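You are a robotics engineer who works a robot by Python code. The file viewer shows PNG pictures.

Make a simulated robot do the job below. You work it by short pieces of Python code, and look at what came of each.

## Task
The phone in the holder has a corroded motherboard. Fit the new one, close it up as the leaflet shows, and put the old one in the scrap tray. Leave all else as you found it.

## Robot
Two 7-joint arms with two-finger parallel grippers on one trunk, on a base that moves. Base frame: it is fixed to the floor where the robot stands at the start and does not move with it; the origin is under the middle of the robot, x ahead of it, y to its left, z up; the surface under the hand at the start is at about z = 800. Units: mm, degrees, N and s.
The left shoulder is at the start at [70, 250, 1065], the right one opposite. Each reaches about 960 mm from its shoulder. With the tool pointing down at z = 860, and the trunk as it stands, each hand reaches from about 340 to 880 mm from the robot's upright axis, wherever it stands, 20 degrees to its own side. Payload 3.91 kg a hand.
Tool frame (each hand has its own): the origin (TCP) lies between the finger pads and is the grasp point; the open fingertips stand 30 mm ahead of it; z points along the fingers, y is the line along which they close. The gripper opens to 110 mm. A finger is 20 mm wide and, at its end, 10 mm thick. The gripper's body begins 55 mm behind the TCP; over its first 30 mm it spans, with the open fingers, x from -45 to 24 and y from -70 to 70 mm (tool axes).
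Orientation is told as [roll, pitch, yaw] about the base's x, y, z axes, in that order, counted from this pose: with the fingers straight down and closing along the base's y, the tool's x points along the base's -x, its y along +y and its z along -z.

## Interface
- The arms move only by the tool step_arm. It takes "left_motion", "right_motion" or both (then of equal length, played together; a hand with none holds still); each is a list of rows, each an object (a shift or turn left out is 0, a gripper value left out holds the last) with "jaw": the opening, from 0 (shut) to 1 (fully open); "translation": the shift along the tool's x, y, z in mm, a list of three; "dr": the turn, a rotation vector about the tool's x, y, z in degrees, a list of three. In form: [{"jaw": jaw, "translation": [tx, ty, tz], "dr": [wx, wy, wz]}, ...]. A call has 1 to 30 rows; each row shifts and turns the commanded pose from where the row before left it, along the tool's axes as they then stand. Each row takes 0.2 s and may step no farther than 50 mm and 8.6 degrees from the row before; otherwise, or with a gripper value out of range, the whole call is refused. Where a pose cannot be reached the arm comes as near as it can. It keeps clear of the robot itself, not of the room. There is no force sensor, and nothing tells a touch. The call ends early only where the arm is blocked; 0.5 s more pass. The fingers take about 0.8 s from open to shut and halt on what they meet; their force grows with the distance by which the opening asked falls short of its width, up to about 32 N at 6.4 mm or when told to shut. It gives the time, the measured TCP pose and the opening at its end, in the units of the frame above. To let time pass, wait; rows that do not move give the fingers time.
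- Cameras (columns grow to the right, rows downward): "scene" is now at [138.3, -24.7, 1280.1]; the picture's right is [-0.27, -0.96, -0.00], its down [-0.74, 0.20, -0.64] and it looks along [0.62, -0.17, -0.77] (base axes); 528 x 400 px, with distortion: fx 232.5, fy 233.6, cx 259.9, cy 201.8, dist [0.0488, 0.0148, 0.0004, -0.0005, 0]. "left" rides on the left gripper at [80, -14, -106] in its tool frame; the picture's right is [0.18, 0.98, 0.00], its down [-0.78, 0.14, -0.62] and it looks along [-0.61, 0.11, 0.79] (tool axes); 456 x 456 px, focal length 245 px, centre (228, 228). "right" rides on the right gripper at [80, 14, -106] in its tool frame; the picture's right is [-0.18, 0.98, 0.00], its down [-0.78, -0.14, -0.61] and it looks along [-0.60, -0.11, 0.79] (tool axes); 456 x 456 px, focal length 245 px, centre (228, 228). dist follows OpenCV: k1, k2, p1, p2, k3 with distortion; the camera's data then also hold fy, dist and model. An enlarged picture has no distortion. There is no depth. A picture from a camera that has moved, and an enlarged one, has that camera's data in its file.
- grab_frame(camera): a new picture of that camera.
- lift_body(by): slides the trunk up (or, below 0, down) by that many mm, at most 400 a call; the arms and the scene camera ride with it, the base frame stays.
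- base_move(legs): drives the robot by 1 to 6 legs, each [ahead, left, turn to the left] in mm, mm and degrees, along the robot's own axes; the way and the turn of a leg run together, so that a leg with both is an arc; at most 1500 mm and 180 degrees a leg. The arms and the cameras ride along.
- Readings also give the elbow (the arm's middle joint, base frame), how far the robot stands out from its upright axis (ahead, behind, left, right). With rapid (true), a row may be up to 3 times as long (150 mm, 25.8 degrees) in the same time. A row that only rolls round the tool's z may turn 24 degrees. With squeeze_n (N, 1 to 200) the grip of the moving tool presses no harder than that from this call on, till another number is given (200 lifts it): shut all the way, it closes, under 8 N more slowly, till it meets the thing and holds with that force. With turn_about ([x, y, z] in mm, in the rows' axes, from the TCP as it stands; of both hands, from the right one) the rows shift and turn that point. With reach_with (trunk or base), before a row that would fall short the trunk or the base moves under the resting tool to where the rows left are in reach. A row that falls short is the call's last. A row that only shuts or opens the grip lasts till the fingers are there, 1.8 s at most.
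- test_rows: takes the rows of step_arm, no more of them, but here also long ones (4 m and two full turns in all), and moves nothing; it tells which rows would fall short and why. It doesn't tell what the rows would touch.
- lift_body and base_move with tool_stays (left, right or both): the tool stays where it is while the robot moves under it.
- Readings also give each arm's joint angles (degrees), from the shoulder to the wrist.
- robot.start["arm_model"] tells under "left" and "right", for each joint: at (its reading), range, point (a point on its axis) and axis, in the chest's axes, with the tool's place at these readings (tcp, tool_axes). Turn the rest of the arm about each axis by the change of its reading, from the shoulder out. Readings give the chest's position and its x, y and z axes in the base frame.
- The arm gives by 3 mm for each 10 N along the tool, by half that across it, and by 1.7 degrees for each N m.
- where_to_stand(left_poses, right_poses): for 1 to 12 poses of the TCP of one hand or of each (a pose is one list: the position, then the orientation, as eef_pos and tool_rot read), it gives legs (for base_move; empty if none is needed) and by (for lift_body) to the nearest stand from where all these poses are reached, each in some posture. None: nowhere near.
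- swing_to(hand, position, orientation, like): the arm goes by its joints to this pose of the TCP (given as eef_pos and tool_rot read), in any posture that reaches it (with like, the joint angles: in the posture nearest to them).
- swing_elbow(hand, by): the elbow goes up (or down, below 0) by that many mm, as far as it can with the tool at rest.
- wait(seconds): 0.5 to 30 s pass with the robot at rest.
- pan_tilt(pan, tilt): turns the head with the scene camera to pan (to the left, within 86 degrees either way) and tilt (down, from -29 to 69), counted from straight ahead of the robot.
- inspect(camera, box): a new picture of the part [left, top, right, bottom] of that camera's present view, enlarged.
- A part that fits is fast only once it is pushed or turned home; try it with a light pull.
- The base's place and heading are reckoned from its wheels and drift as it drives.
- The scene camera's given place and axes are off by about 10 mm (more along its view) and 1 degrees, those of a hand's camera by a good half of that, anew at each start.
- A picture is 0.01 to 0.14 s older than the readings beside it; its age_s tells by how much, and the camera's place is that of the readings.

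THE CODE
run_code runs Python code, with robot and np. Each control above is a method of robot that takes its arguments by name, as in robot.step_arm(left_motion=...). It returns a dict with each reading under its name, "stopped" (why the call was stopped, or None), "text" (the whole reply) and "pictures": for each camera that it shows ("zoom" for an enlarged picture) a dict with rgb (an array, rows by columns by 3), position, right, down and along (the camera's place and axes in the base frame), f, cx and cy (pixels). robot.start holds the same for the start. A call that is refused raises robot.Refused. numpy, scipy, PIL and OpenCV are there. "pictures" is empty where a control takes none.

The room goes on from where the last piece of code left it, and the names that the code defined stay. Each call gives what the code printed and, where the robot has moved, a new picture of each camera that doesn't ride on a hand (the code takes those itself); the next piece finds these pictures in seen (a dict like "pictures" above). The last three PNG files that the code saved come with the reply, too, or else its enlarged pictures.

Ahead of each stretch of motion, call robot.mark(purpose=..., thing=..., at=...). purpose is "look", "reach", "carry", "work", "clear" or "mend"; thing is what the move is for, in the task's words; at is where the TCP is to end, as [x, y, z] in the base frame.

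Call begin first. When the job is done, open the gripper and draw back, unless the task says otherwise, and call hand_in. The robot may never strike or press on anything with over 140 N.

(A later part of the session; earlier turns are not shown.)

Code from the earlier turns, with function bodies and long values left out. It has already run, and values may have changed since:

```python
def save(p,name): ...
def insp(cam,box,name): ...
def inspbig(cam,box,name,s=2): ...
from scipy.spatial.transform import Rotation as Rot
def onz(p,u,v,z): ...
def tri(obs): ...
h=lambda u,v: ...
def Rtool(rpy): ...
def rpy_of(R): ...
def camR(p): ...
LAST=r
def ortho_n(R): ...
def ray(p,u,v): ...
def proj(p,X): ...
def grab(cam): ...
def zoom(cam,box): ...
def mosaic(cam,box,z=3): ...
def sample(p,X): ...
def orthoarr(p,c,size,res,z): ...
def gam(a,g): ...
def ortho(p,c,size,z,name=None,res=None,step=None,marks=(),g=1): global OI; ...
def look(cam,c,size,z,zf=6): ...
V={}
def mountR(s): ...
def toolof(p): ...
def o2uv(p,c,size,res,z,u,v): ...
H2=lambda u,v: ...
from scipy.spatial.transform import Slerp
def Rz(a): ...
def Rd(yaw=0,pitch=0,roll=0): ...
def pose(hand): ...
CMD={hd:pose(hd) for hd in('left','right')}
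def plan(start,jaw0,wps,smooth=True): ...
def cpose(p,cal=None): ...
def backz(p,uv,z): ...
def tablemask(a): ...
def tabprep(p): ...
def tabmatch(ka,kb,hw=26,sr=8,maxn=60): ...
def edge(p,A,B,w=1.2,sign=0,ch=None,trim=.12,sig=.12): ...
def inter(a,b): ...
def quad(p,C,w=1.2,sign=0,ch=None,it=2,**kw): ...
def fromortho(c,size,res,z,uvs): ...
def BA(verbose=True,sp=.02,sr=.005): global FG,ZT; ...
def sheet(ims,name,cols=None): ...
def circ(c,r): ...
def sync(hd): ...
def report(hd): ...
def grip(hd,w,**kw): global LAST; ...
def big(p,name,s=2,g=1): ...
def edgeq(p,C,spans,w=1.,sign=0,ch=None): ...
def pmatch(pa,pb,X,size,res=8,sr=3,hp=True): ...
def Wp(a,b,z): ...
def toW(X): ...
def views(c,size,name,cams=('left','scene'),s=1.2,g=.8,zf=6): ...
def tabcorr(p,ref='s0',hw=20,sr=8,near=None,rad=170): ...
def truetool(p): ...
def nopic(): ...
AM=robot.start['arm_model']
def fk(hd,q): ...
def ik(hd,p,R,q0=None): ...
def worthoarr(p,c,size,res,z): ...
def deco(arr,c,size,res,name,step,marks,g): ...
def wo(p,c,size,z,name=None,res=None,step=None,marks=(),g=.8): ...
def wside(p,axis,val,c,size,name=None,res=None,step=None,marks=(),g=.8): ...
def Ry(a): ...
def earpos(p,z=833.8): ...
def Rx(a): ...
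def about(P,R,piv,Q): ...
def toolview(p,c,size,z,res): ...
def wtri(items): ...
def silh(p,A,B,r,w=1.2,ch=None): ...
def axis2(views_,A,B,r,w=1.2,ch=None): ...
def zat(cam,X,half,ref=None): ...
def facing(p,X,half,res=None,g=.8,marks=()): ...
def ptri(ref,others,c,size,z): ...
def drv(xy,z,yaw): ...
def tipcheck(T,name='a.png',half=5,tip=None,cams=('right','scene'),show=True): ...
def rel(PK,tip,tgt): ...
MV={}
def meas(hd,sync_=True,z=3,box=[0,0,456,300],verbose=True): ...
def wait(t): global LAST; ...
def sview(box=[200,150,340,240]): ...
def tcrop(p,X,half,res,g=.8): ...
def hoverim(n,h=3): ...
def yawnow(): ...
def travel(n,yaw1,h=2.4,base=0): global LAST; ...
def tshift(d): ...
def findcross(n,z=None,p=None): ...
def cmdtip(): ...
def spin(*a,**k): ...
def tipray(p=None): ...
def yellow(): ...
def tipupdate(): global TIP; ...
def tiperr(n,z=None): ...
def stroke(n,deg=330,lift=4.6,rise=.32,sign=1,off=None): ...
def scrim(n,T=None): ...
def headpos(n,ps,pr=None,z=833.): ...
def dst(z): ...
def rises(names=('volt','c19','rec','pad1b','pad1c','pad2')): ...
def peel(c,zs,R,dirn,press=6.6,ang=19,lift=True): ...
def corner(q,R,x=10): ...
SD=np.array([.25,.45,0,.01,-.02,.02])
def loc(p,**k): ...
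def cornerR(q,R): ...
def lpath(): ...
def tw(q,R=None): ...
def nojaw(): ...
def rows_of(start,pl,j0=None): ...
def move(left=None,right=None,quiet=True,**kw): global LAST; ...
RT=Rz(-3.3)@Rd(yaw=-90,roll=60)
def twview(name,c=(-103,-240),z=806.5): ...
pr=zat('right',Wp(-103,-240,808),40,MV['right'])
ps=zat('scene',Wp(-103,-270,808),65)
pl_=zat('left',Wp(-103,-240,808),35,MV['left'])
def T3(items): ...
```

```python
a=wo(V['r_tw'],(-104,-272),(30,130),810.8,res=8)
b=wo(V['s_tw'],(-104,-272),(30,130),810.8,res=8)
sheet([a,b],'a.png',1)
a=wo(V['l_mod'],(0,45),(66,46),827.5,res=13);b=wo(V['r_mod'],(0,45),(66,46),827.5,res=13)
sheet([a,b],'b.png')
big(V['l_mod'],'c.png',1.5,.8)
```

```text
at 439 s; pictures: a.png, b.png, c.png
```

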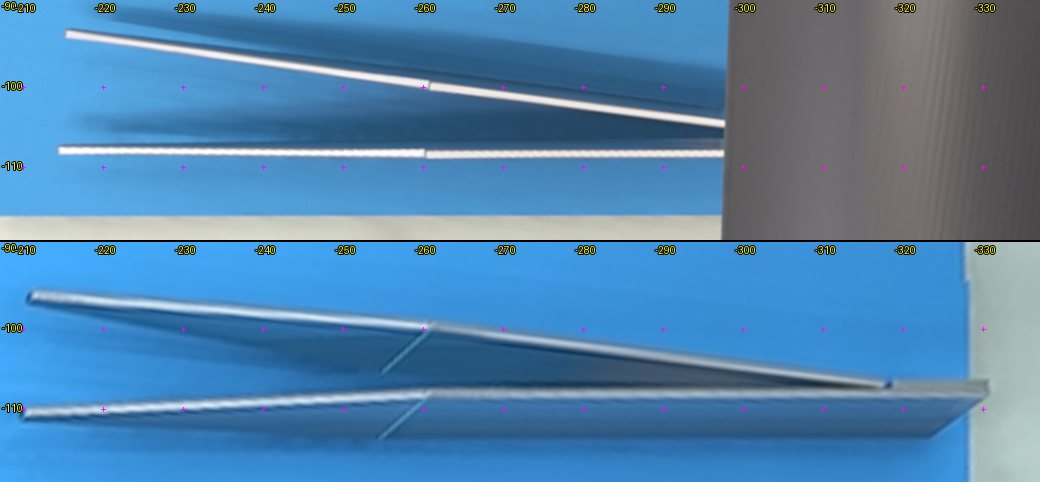

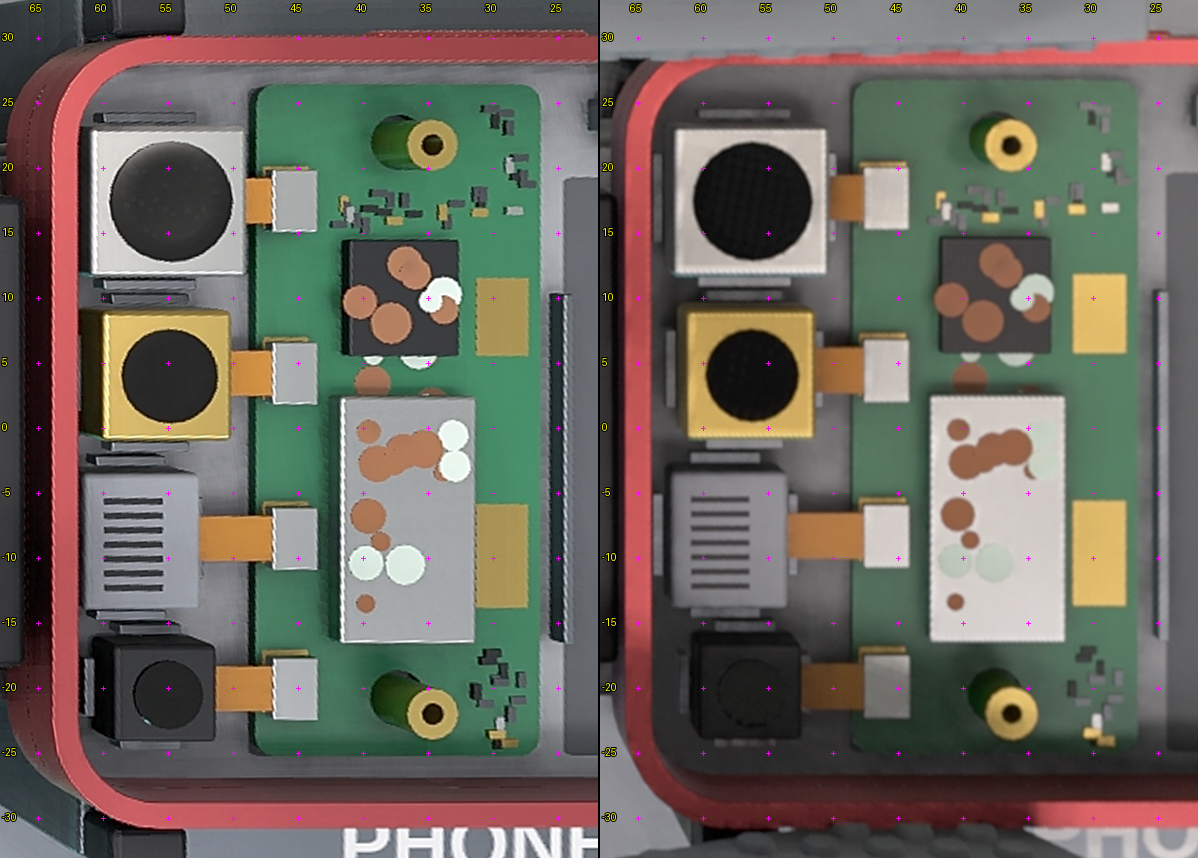

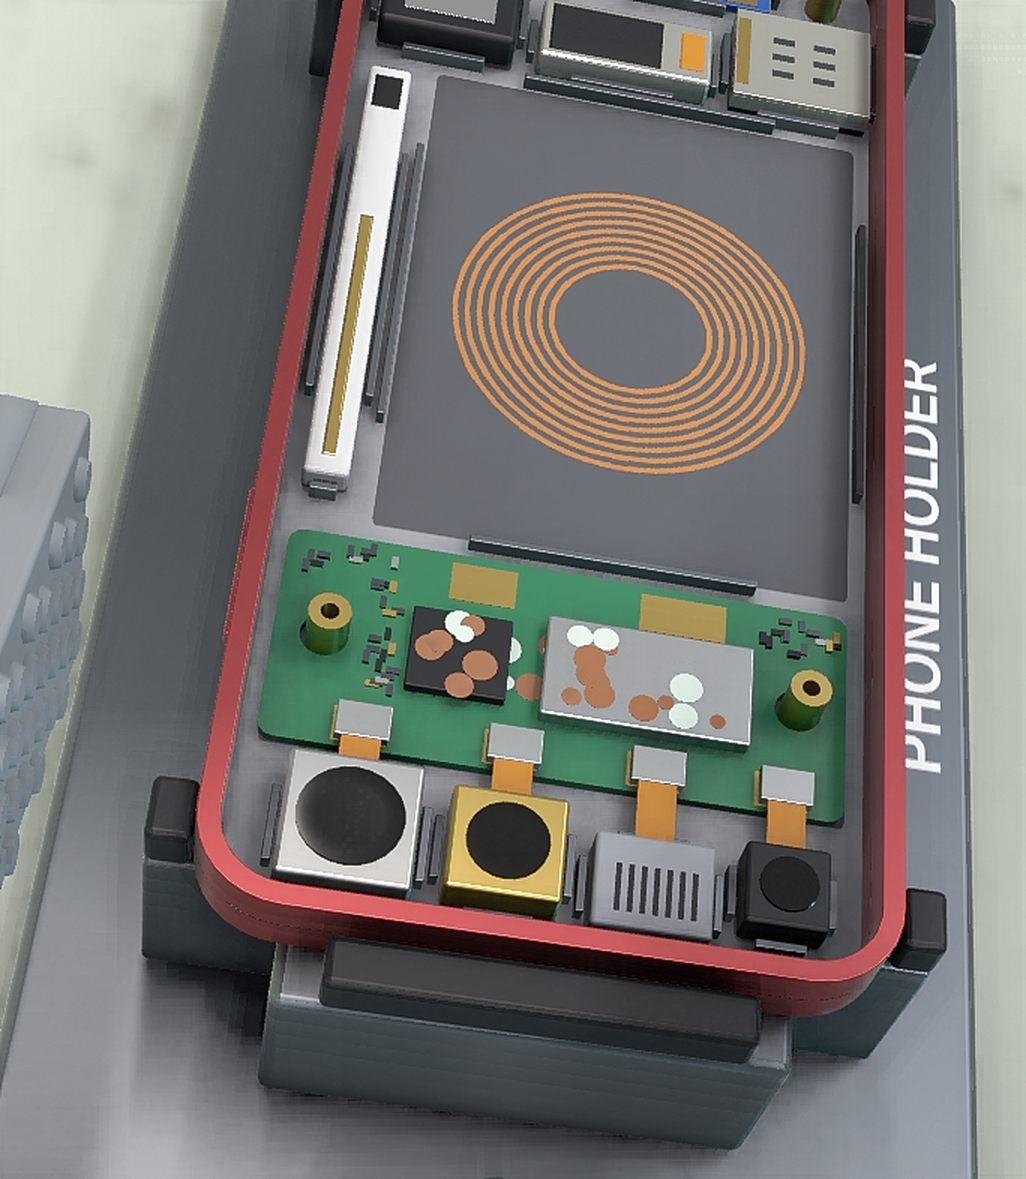

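```python
print(AM['right']['range'])
TW=np.array([41.5,0,112.2])
for nm,R_ in [('y+90 r25',Rd(yaw=90,roll=25)),('y-90 r0',Rd(yaw=-90)),('y-90 r-25',Rd(yaw=-90,roll=-25))]:
    for q in [(17.4,45.4,826.5),(-20,45.4,826.5),(-30,-160,802),(30,-160,802),(-40,-230,803)]:
        w=tw(q,R_)
        best=[]
        for q7 in (-150,-60,60,150):
            q0=np.array(LAST['right_joint angles']);q0[6]=q7
            qq,e=ik('right',w['p'],R_,q0);best.append((round(e,1),qq.round().tolist()))
        best.sort();print(nm,q,toW(w['p']).round(),best[0])
ps=zat('scene',Wp(0,-200,805),110);ps['delta']=SD
wo(ps,(0,-215),(230,230),801.6,'a.png')
```

```text
[[-66.0, 170.0], [-23.0, 147.0], [-147.0, 147.0], [2.0, 144.0], [-164.0, 164.0], [-115.0, 115.0], [-172.0, 172.0]]
y+90 r25 (17.4, 45.4, 826.5) [ 17.  36. 946.] (np.float64(0.0), [90.0, 27.0, -83.0, 103.0, -79.0, 74.0, 158.0])
y+90 r25 (-20, 45.4, 826.5) [-20.  36. 946.] (np.float64(0.0), [90.0, 29.0, -82.0, 110.0, -80.0, 74.0, 163.0])
y+90 r25 (-30, -160, 802) [ -30. -170.  921.] (np.float64(0.0), [80.0, 56.0, -74.0, 114.0, -76.0, 80.0, 140.0])
y+90 r25 (30, -160, 802) [  30. -170.  921.] (np.float64(0.0), [83.0, 50.0, -77.0, 102.0, -75.0, 81.0, 135.0])
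y+90 r25 (-40, -230, 803) [ -40. -240.  922.] (np.float64(0.0), [77.0, 64.0, -70.0, 112.0, -73.0, 83.0, 131.0])
y-90 r0 (17.4, 45.4, 826.5) [ 17.   4. 939.] (np.float64(0.0), [94.0, 21.0, -86.0, 100.0, 95.0, -94.0, 162.0])
y-90 r0 (-20, 45.4, 826.5) [-20.   4. 939.] (np.float64(0.0), [95.0, 23.0, -87.0, 107.0, -84.0, 94.0, -13.0])
y-90 r0 (-30, -160, 802) [ -30. -201.  914.] (np.float64(0.0), [87.0, 51.0, -81.0, 115.0, -89.0, 97.0, -33.0])
y-90 r0 (30, -160, 802) [  30. -201.  914.] (np.float64(0.0), [89.0, 46.0, -84.0, 103.0, 91.0, -96.0, 141.0])
y-90 r0 (-40, -230, 803) [ -40. -272.  915.] (np.float64(0.0), [85.0, 60.0, -78.0, 114.0, -89.0, 98.0, -42.0])
y-90 r-25 (17.4, 45.4, 826.5) [ 17.  55. 946.] (np.float64(0.0), [96.0, 3.0, -90.0, 88.0, 90.0, -115.0, 166.0])
y-90 r-25 (-20, 45.4, 826.5) [-20.  55. 946.] (np.float64(0.0), [100.0, 5.0, -94.0, 95.0, 97.0, -111.0, 172.0])
y-90 r-25 (-30, -160, 802) [ -30. -150.  921.] (np.float64(0.0), [96.0, 34.0, -93.0, 113.0, -94.0, 112.0, -20.0])
y-90 r-25 (30, -160, 802) [  30. -150.  921.] (np.float64(0.0), [95.0, 30.0, -93.0, 102.0, 83.0, -111.0, 152.0])
y-90 r-25 (-40, -230, 803) [ -40. -220.  922.] (np.float64(0.0), [-52.0, 147.0, 47.0, 117.0, 100.0, -82.0, 153.0])
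at 439 s; pictures: a.png
```

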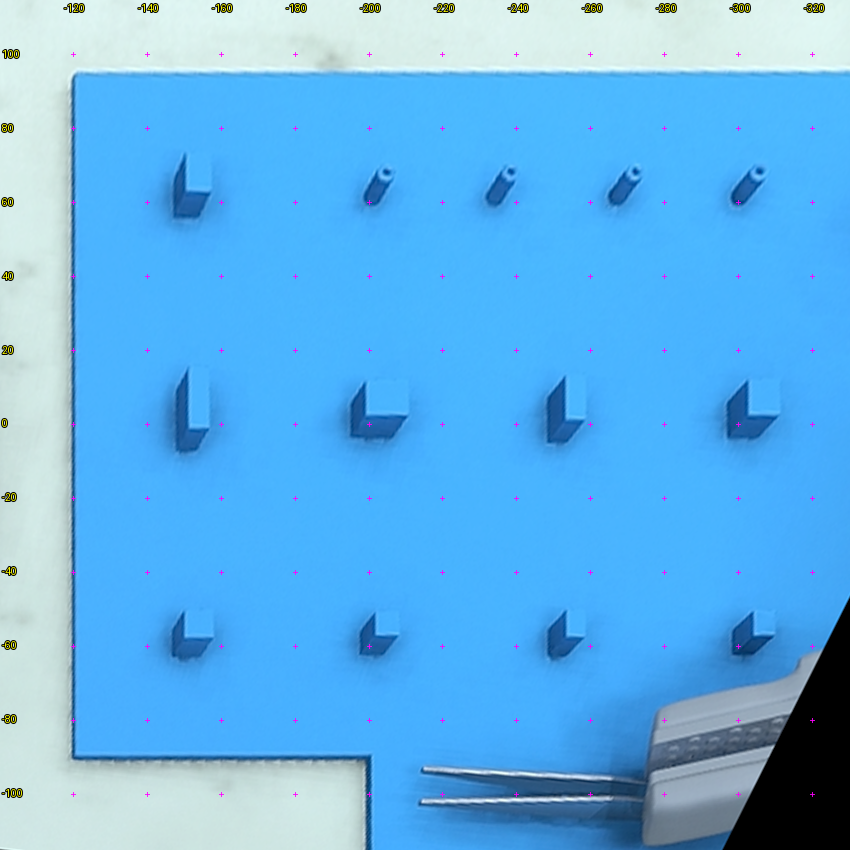

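```python
print([k for k in V if isinstance(V[k],dict) and V[k].get('cam')=='scene'])
ims=[]
for k in ['s0','s1']:
    if k in V: ims.append(wo(V[k],(-30,-450),(260,330),800,res=2.2))
ps=mosaic('scene',[380,120,528,260],4);ps['delta']=SD
ims.append(wo(ps,(-30,-450),(260,330),800,res=2.2))
sheet(ims,'a.png',2)
big(ps,'b.png',1.6)
```

```text
['s0', 's1', 's3', 's6', 's8', 's12', 's13', 's15', 's_open2', 's_tw']
at 439 s; pictures: a.png, b.png
```

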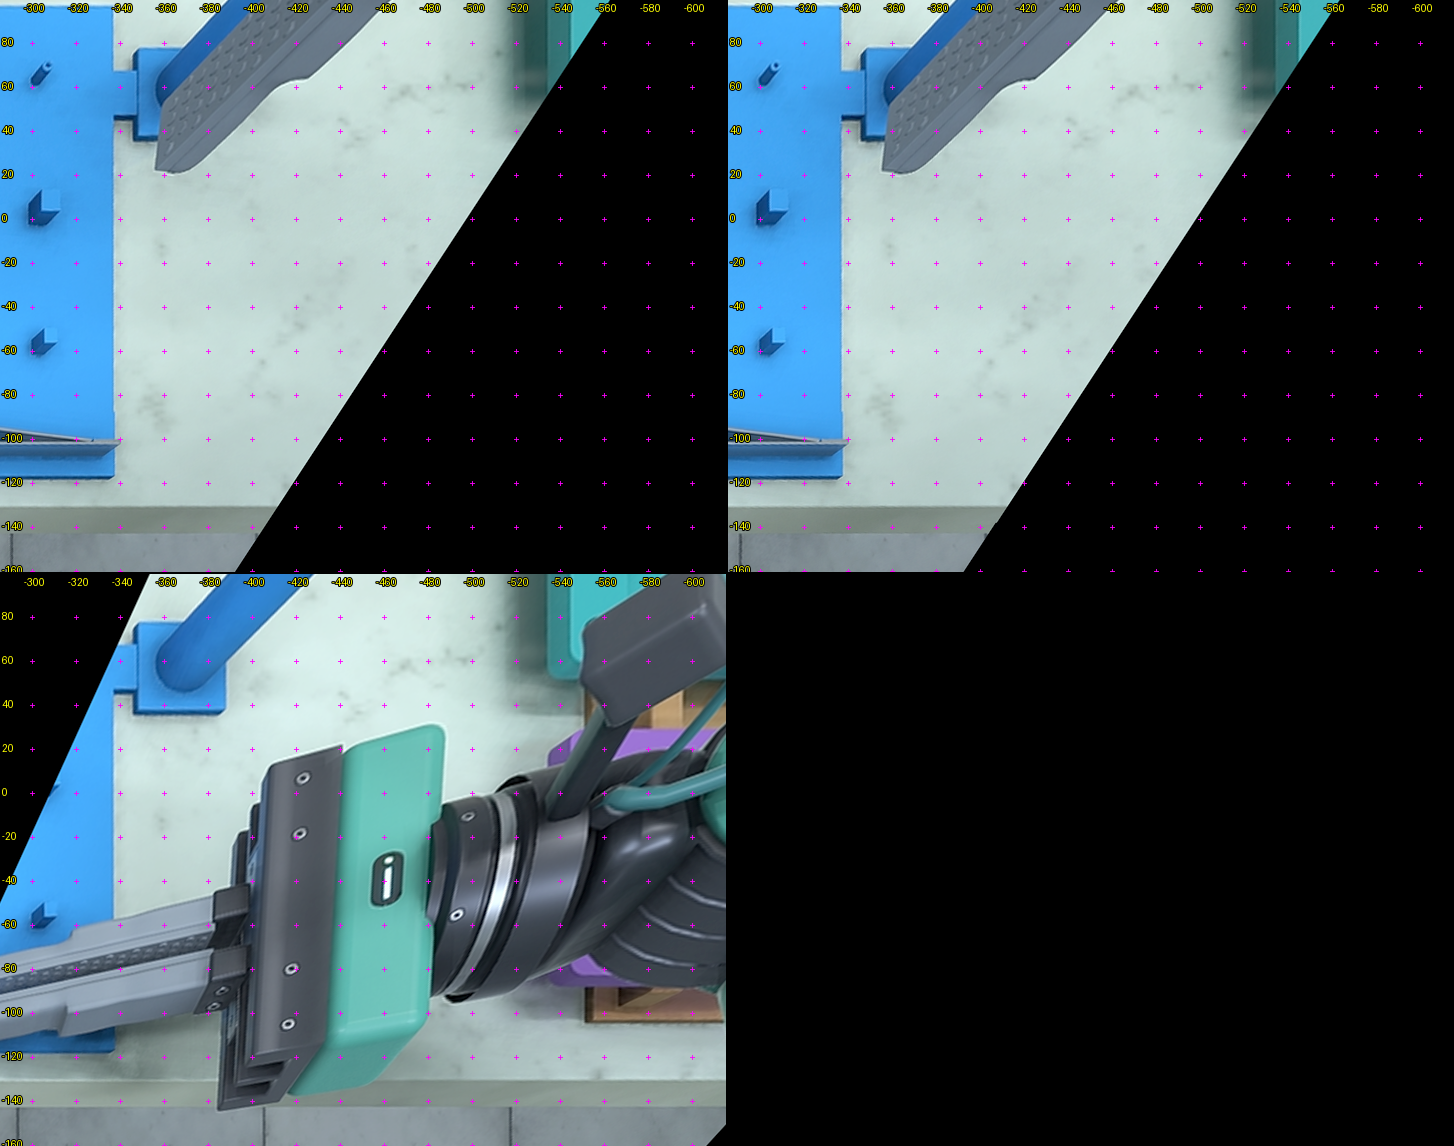

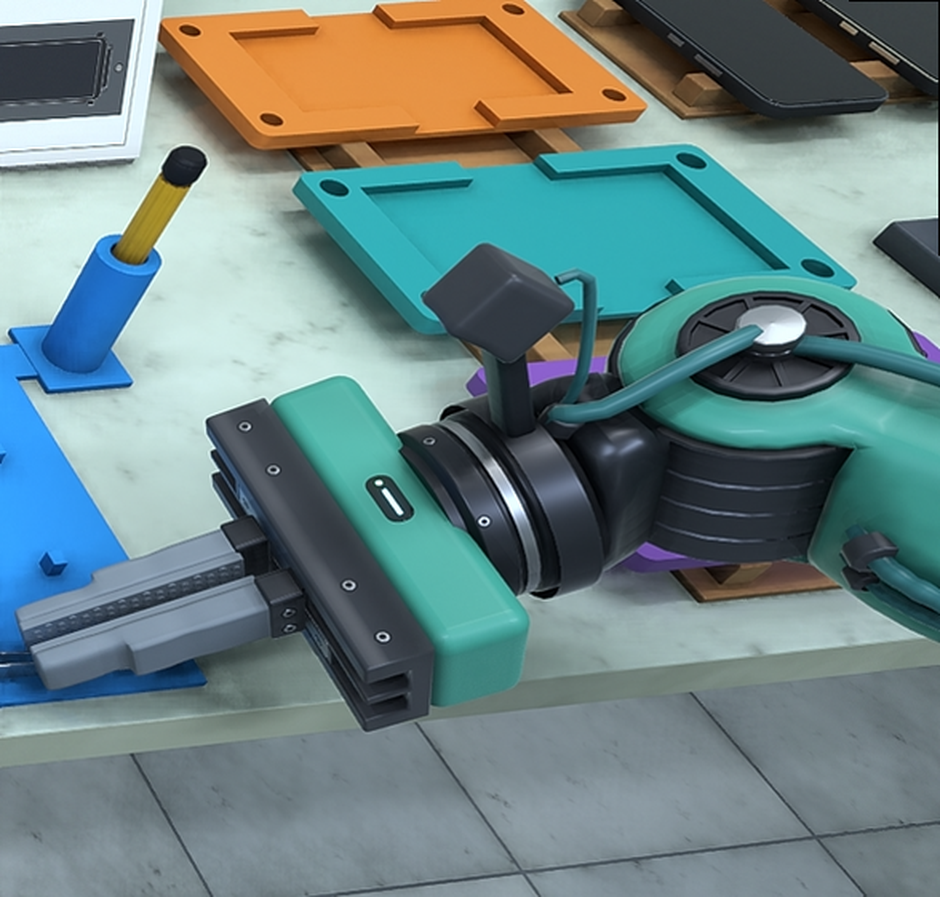

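```python
PT2=cornerR((-107.2,-304.2,802.7),RT)
robot.mark(purpose='mend',thing='tweezers',at=PT2.tolist())
p0=CMD['right'][0]
move(right=[dict(p=p0+[0,0,.3],jaw=14,t=.2),dict(p=PT2+[0,0,3],v=60),dict(p=PT2,v=20)])
o,R=meas('right',False);print(toW(o+R@[-10,0,30]))
pr=zat('right',Wp(-104,-262,808),55,MV['right']);ps=zat('scene',Wp(-103,-275,808),70);ps['delta']=SD
pl_=zat('left',Wp(-103,-270,808),30,MV['left'])
wo(pr,(-104,-262),(34,110),810.8,'a.png',res=9);big(ps,'b.png',2,.8);big(pl_,'c.png',2,.8);nopic()
```

```text
meas right [-107.35 -324.95  826.27] err [ 1.06  0.19 -0.09] [-0.31 -0.15  0.17]
[-106.14 -304.13  802.5 ]
at 440 s; pictures: scene, b.png, c.png, z.png
```

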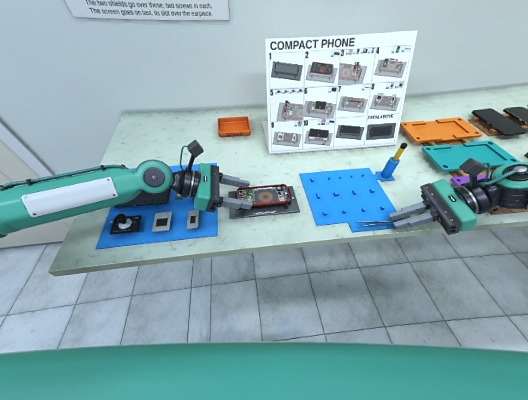

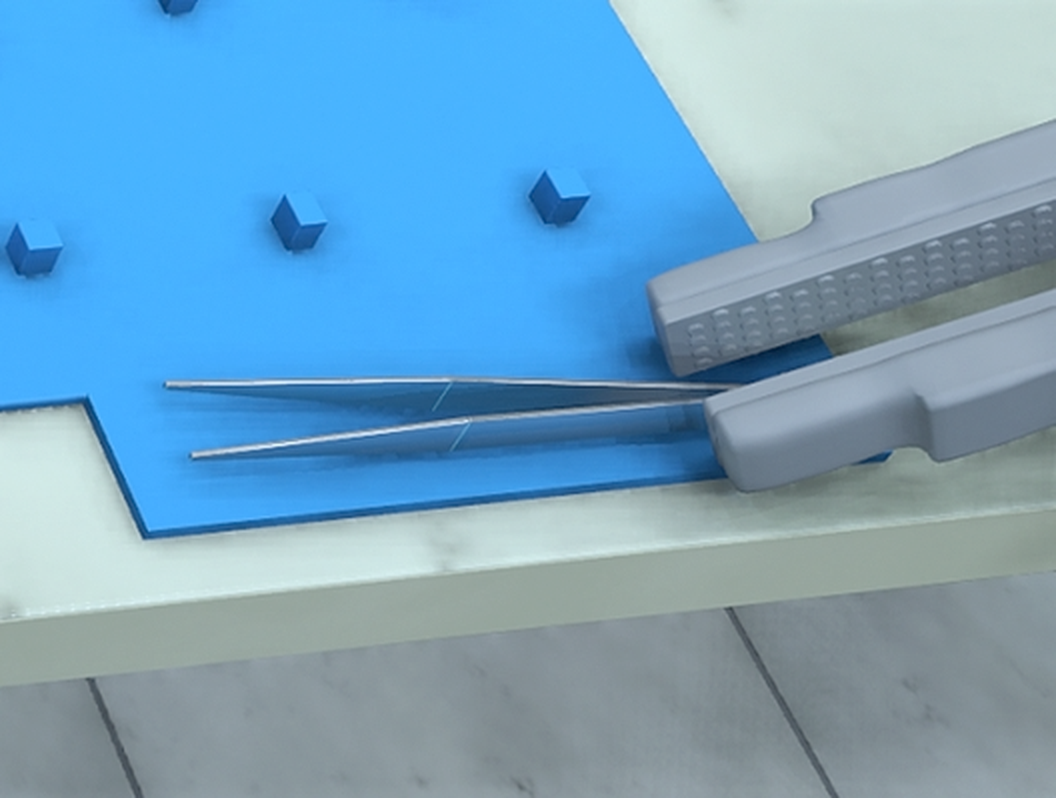

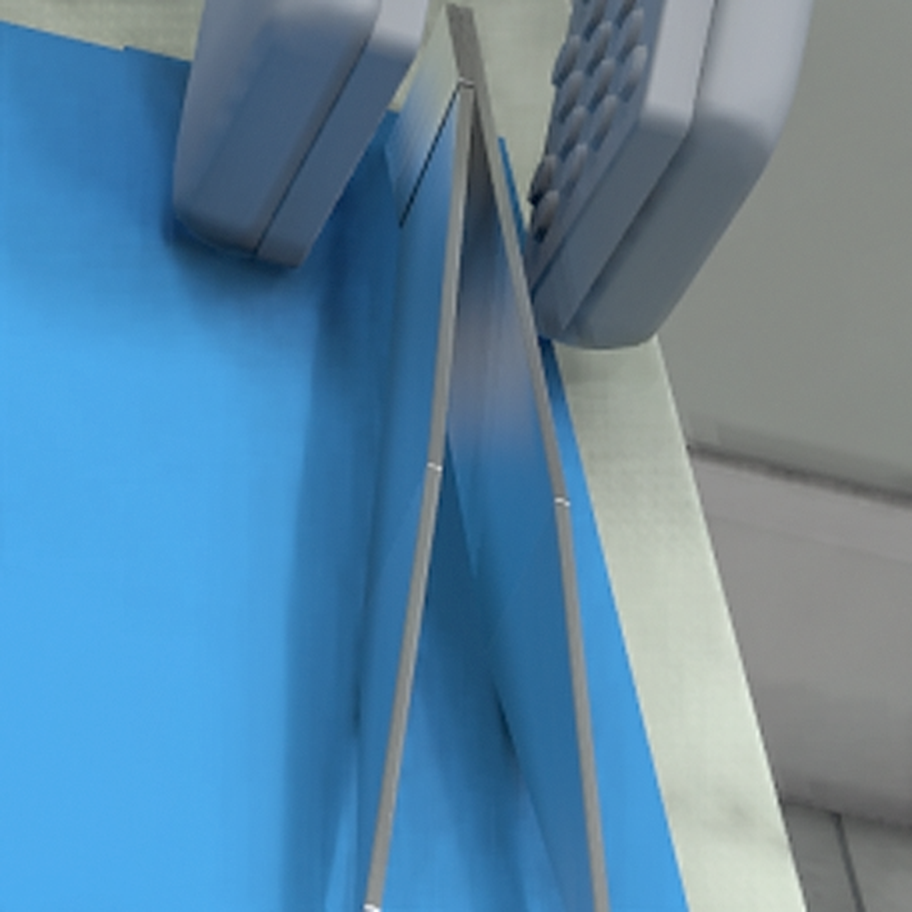

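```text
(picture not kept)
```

```python
print('pad corner',T3([(ps,683,376),(pl_,297,266)]))
print('far shoulder',T3([(ps,451,380),(pl_,434,467)]),'near',T3([(ps,469,420),(pl_,562,502)]))
for nm,(u,v) in dict(hinge=(466,84),heelend=(460,7)).items(): print(nm,toW(onz(pl_,u/2,v/2,811.0)))
print('hinge low',toW(onz(pl_,400/2,224/2,801.8)))
wo(pr,(-104,-262),(34,110),810.8,'a.png',res=9)
wo(pl_,(-107,-305),(30,60),811,'b.png',res=16)
```

```text
pad corner (array([ -98.48, -305.92,  802.85]), array([0.14, 0.14]))
far shoulder (array([ -99.31, -259.23,  811.13]), array([0.19, 0.19])) near (array([-107.81, -258.52,  811.24]), array([0.1, 0.1]))
hinge [-108.13 -317.13  811.  ]
heelend [-109.08 -329.36  811.  ]
hinge low [-108.02 -318.83  801.8 ]
at 440 s; pictures: a.png, b.png
```

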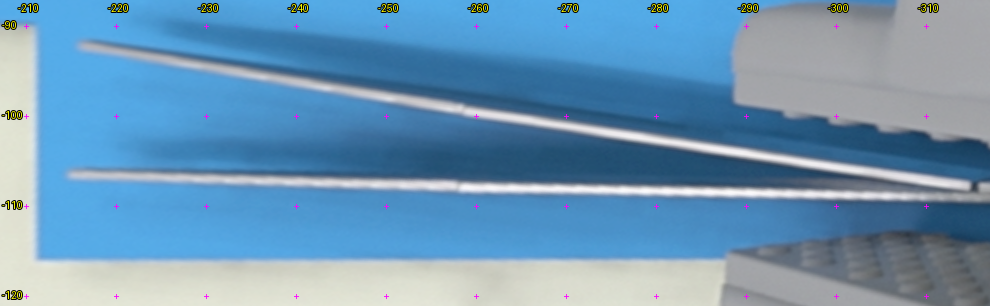

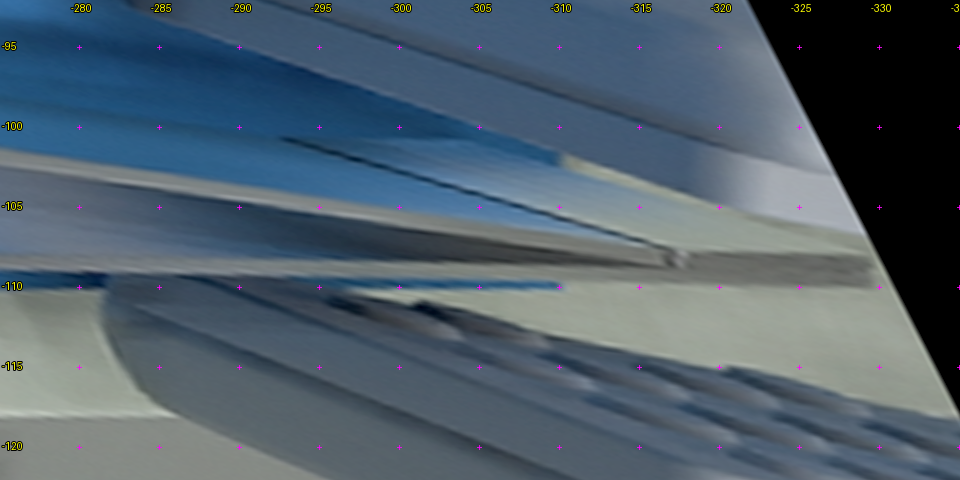

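```python
robot.mark(purpose='reach',thing='tweezers',at=PT2.tolist())
grip('right',0,squeeze_n=30)
robot.mark(purpose='carry',thing='tweezers',at=(PT2+[0,0,12]).tolist())
move(right=[dict(p=PT2+[0,0,12],v=30)])
o,R=meas('right',False);print(LAST['right_width'])
pr=zat('right',Wp(-104,-262,818),55,MV['right']);ps=zat('scene',Wp(-103,-265,818),70);ps['delta']=SD
pl_=zat('left',Wp(-103,-250,818),35,MV['left'])
nopic();big(pr,'a.png',2,.8);big(ps,'b.png',2,.8);big(pl_,'c.png',2,.8)
```

```text
right at [ 453.4  -562.52  826.58] rpy [  0.18  59.76 -86.26] err [-0.17  0.75  0.22] [-0.24 -0.11  0.18] | read-cam [ 0.66 -0.97  0.18] w 1.4 q [53, 82, -71, 105, -36, 65, -95]
meas right [-108.07 -325.63  838.46] err [ 0.34 -0.49  0.1 ] [-0.21 -0.12  0.19]
1.0
at 442 s; pictures: scene, a.png, b.png, c.png
```

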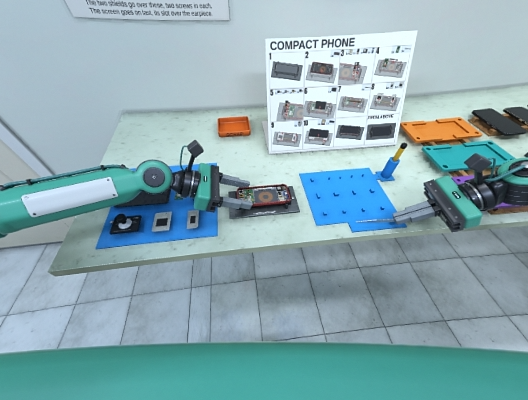

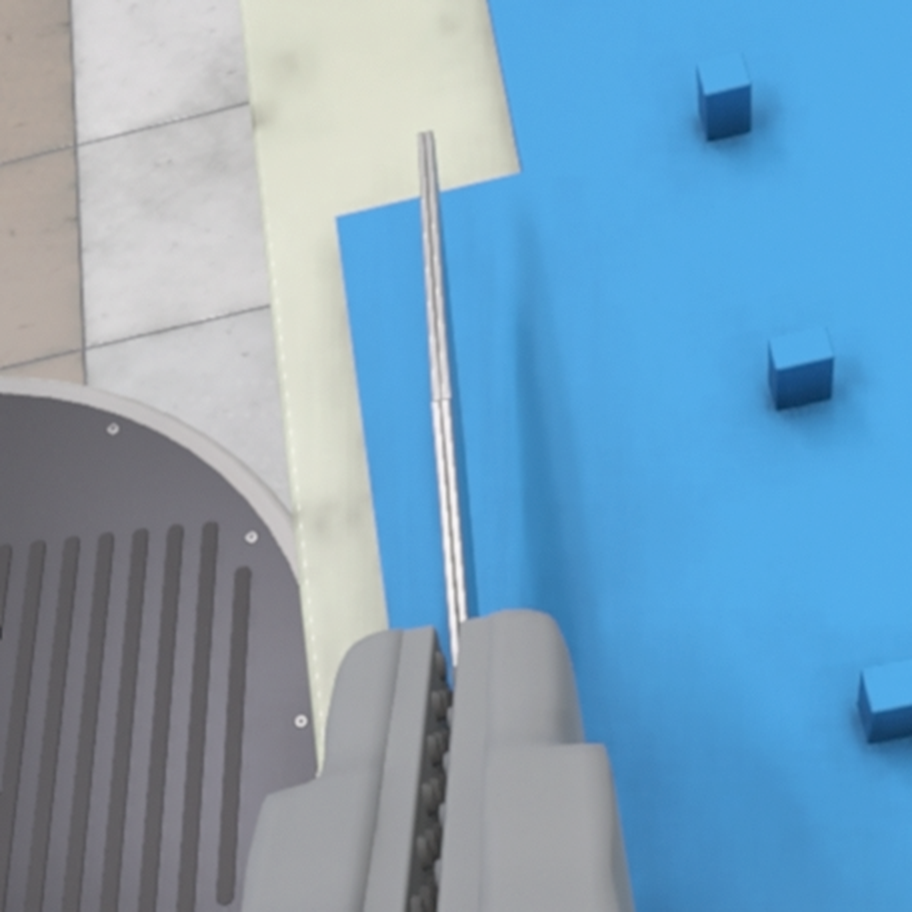

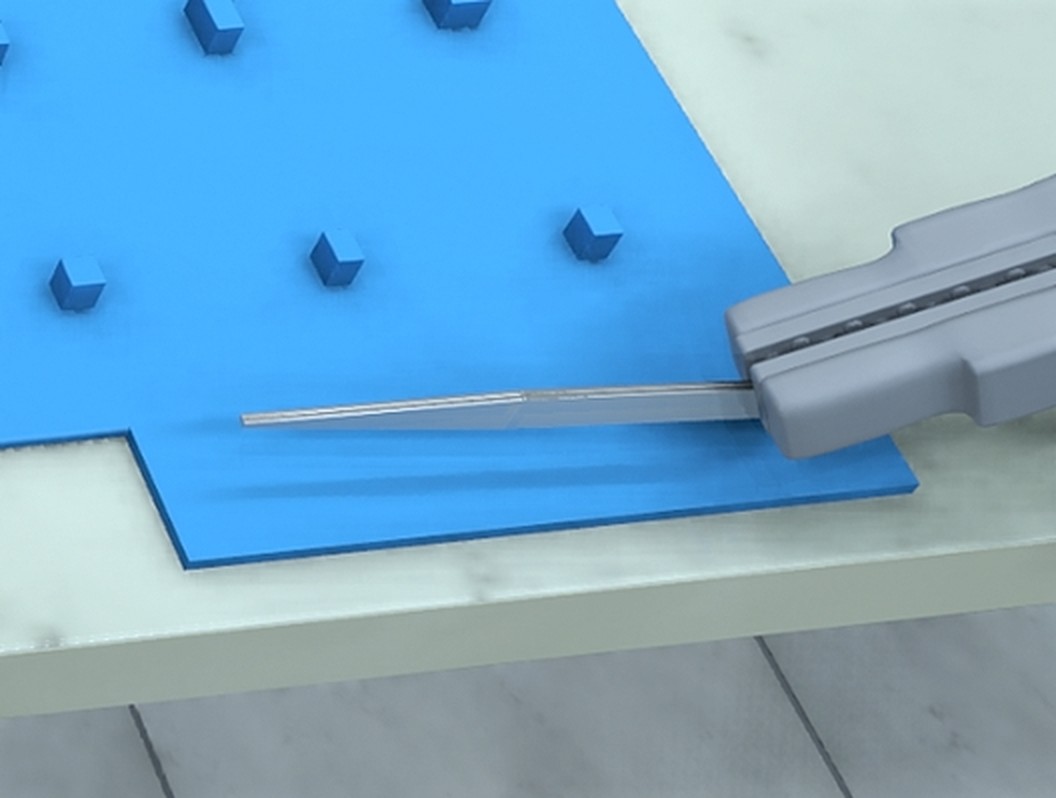

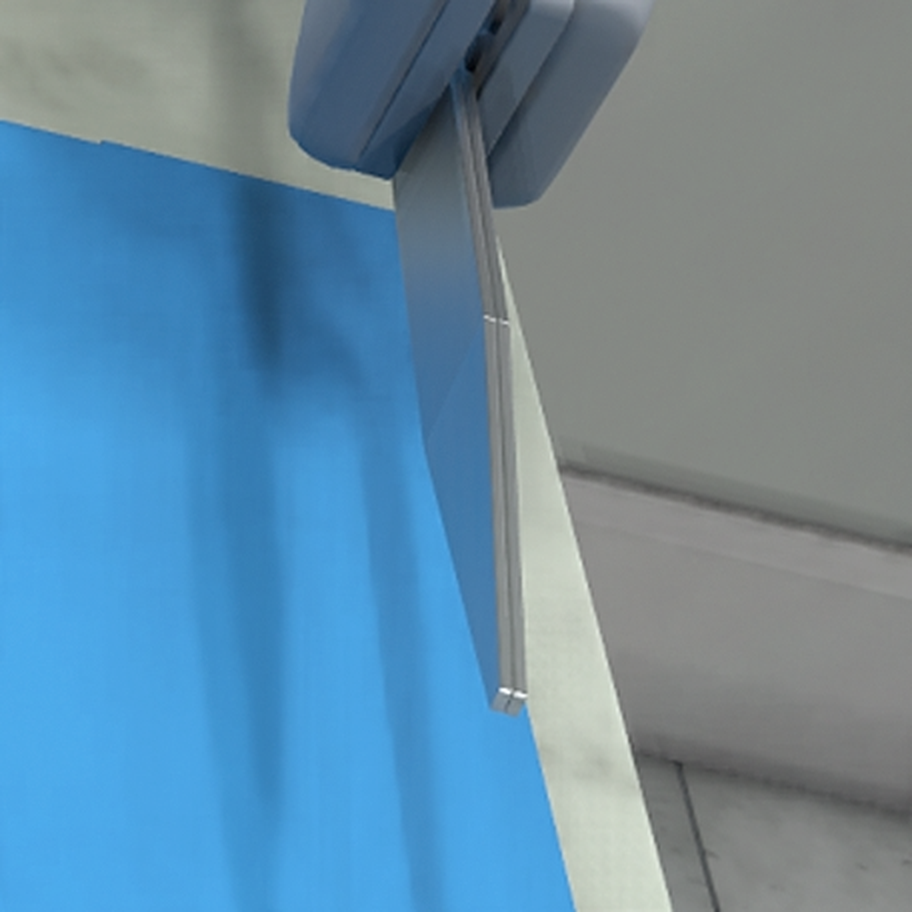

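```python
def T3X(items):
    X,r=tri([(p,u/2,v/2) for p,u,v in items]);return X
Xt=T3X([(pr,426,131),(ps,242,418),(pl_,513,693)]);Xs=T3X([(pr,441,399),(ps,524,396),(pl_,497,319)])
Xb=toW(onz(pl_,507/2,713/2,toW(Xt)[2]-1.6))
print(toW(Xt),toW(Xs),Xb)
print('tip top',R.T@(Xt-o),'shoulder top',R.T@(Xs-o))
print(T3([(pr,426,131),(ps,242,418),(pl_,513,693)]))
```

```text
[-101.13 -210.17  820.27] [-104.39 -258.42  823.78] [-101.74 -211.11  818.67]
tip top [ 42.46   0.63 109.12] shoulder top [21.18 -0.01 65.57]
(array([-101.13, -210.17,  820.27]), array([0.08, 0.07, 0.09]))
at 442 s; pictures: none, as the robot has not moved
```

```python
TW=np.array([41.8,0.6,109.5])
RA=Rd(yaw=-90,roll=-21)
def tippath(qs,R0_,R1_,v=120,w=34):
    sl=Slerp([0,1],Rot.from_matrix(np.array([R0_,R1_])))
    return [dict(**tw(q,sl(s).as_matrix()),v=v,w=w) for q,s in qs]
q0=toW(CMD['right'][0]+CMD['right'][1]@TW);print(q0)
wps=tippath([((-92,-200,826),.15),((-75,-185,828),.35),((-58,-168,828),.55),((-42,-153,825),.75),((-32,-143,818),.9),((-30,-140,810),1)],CMD['right'][1],RA)
wps.append(dict(**tw((-30,-140,804.5),RA),v=20))
for w_ in wps: print(toW(w_['p']).round(),ik('right',w_['p'],w_['R'])[0].round())
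robot.mark(purpose='carry',thing='tweezers',at=wps[-1]['p'].tolist())
move(right=wps)
o,R=meas('right',False);print(LAST['right_width'],LAST['right_joint angles']);print('tip',toW(o+R@TW))
def tipviews(q,half=12,cams=('right','left','scene')):
    out={}
    for c in cams:
        p=zat(c,Wp(*q),half,MV[c] if c!='scene' else None)
        if c=='scene': p['delta']=SD
        out[c]=p
    return out
TV=tipviews((-30,-140,810),20)
nopic();sheet([big(TV[c],None,1.1,.8) for c in TV],'a.png')
```

```text
[-101.15 -209.64  819.81]
[ -98. -309.  868.] [ 60.  82. -68. 111. -50.  68. -78.]
[ -80. -278.  899.] [ 70.  75. -68. 116. -68.  76. -57.]
[ -61. -237.  922.] [ 81.  64. -73. 118. -80.  88. -41.]
[ -44. -193.  935.] [ 89.  51. -80. 117. -87.  99. -30.]
[ -33. -159.  934.] [ 94.  40. -87. 115. -90. 106. -23.]
[ -31. -140.  927.] [ 96.  34. -91. 113. -92. 110. -19.]
[ -31. -140.  922.] [ 95.  34. -91. 113. -92. 110. -19.]
meas right [ -30.31 -138.77  920.56] err [ 0.29  1.01 -1.15] [-0.33 -0.01  0.05]
1.0 [102.8, 33.6, -99.3, 113.6, -88.0, 104.0, -18.7]
tip [ -29.69 -139.66  803.35]
at 446 s; pictures: scene, z.png, a.png
```

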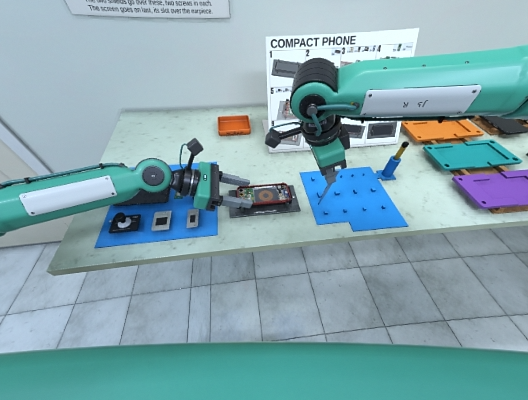

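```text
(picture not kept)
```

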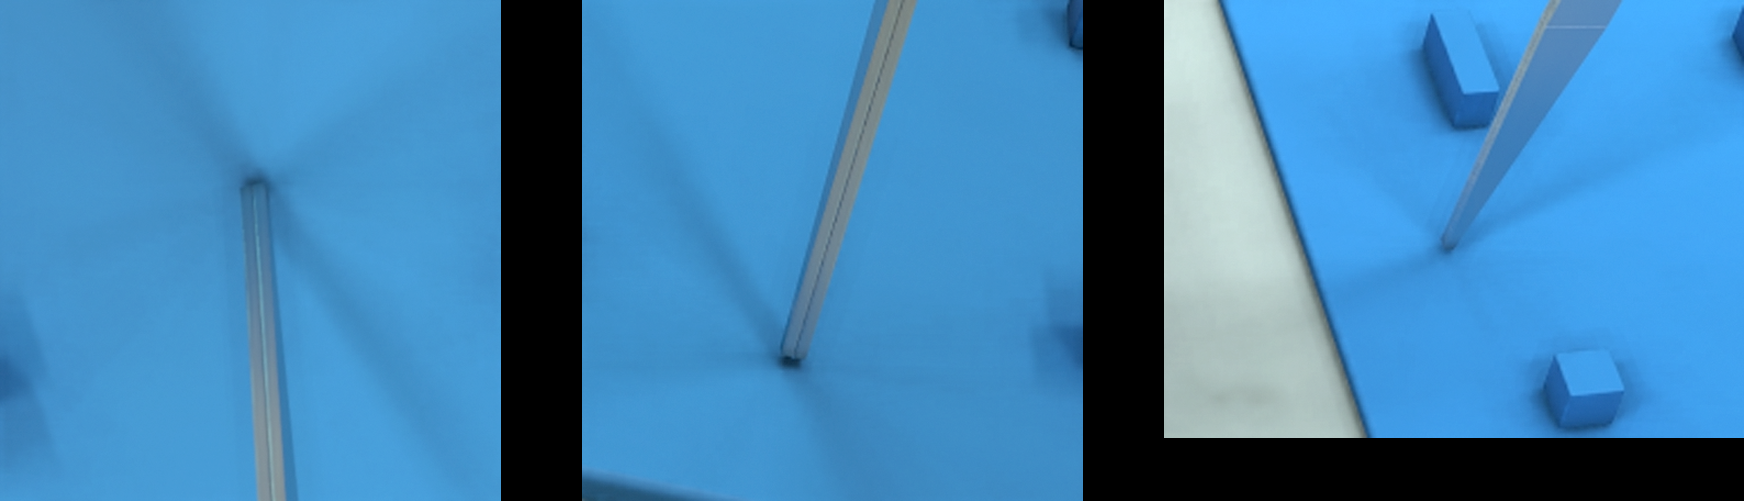

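```python
X,r=tri([(TV['right'],256/1.1,184/1.1),(TV['left'],212/1.1,357/1.1)]);print(toW(X),r,R.T@(X-o))
TV0=TV
robot.mark(purpose='work',thing='tweezers',at=CMD['right'][0].tolist())
grip('right',3.4)
TV=tipviews((-30,-140,810),20)
nopic();sheet([big(TV[c],None,1.1,.8) for c in TV],'a.png')
```

```text
[ -29.65 -140.39  800.8 ] [0.08 0.08] [ 42.05   0.63 112.15]
right at [ 508.14 -370.65  920.07] rpy [ -0.05 -21.3  -83.31] err [-1.08 -0.55 -1.64] [-0.3   0.02 -0.03] | read-cam [ 0.31  1.26 -0.61] w 4.0 q [103, 34, -99, 114, -88, 104, -19]
at 446 s; pictures: scene, z.png, a.png
```

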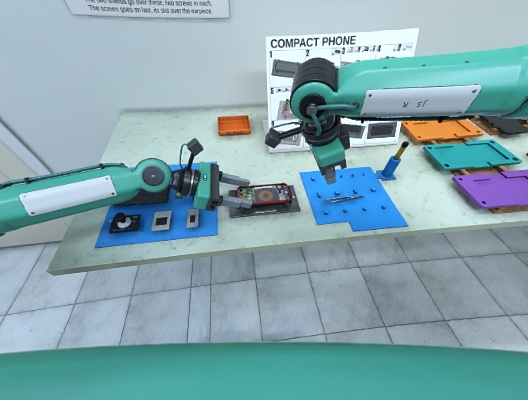

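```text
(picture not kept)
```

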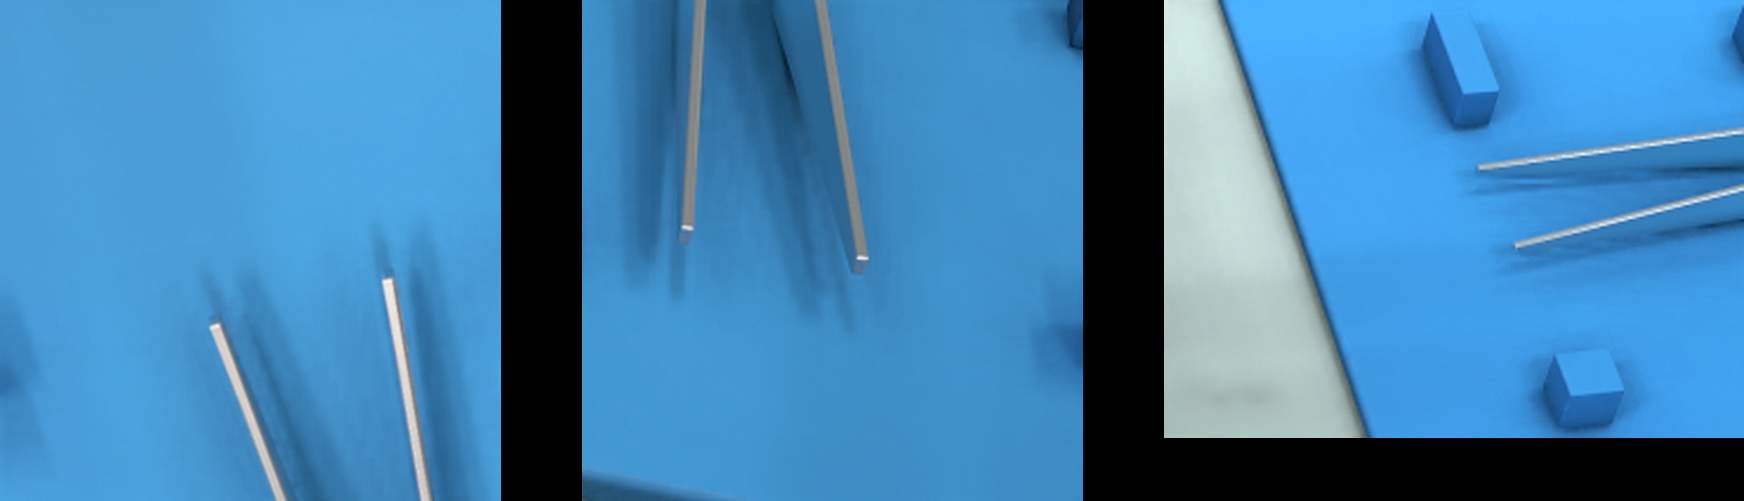

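```python
Pshut=MV['right'];o,R=meas('right',False);Popen=MV['right']
print(LAST['text'][:700])
a=toolview(Pshut,(10,0),(24,40),30,20);b=toolview(Popen,(10,0),(24,40),30,20)
sheet([a,b],'a.png')
ps=zat('scene',Wp(-30,-205,808),80);ps['delta']=SD
pl_=zat('left',Wp(-30,-200,808),40,MV['left'])
wo(ps,(-30,-205),(80,150),810.8,'b.png');big(pl_,'c.png',2,.8)
```

```text
meas right [ -30.49 -138.55  920.77] err [ 0.11  1.23 -0.94] [-0.34  0.03  0.08]
time_s: 446.3
left_eef_pos: [516.7, -166.7, 845.7]
left_tool_rot: [-0.4, 67.3, 96.1]
left_width: 58.6
left_joint angles: [63.6, 49.0, -80.4, 115.1, 109.0, -26.8, 136.6]
left_elbow: [322.8, 334.3, 942.7]
right_eef_pos: [508.8, -368.9, 920.3]
right_tool_rot: [0.0, -21.3, -83.2]
right_width: 4.0
right_joint angles: [102.8, 33.6, -99.3, 113.6, -87.9, 104.0, -18.7]
right_elbow: [405.7, -658.1, 1135.0]
right joints allow a turn about the tool's z of: [190.0, -150.0]
trunk travel left (down, up): [-500.0, 440.0]
robot x, y, heading: [0.7, -202.3, -0.2]
stands out: [567.0, 290.0, 613.0, 527.0]
chest position: [2.2, -201.0, 1062.8]
chest axes: [[1.0, -0.0029, -0.0036], [0.0029, 1.0, -0.0003], [0.0036
at 446 s; pictures: a.png, b.png, c.png
```

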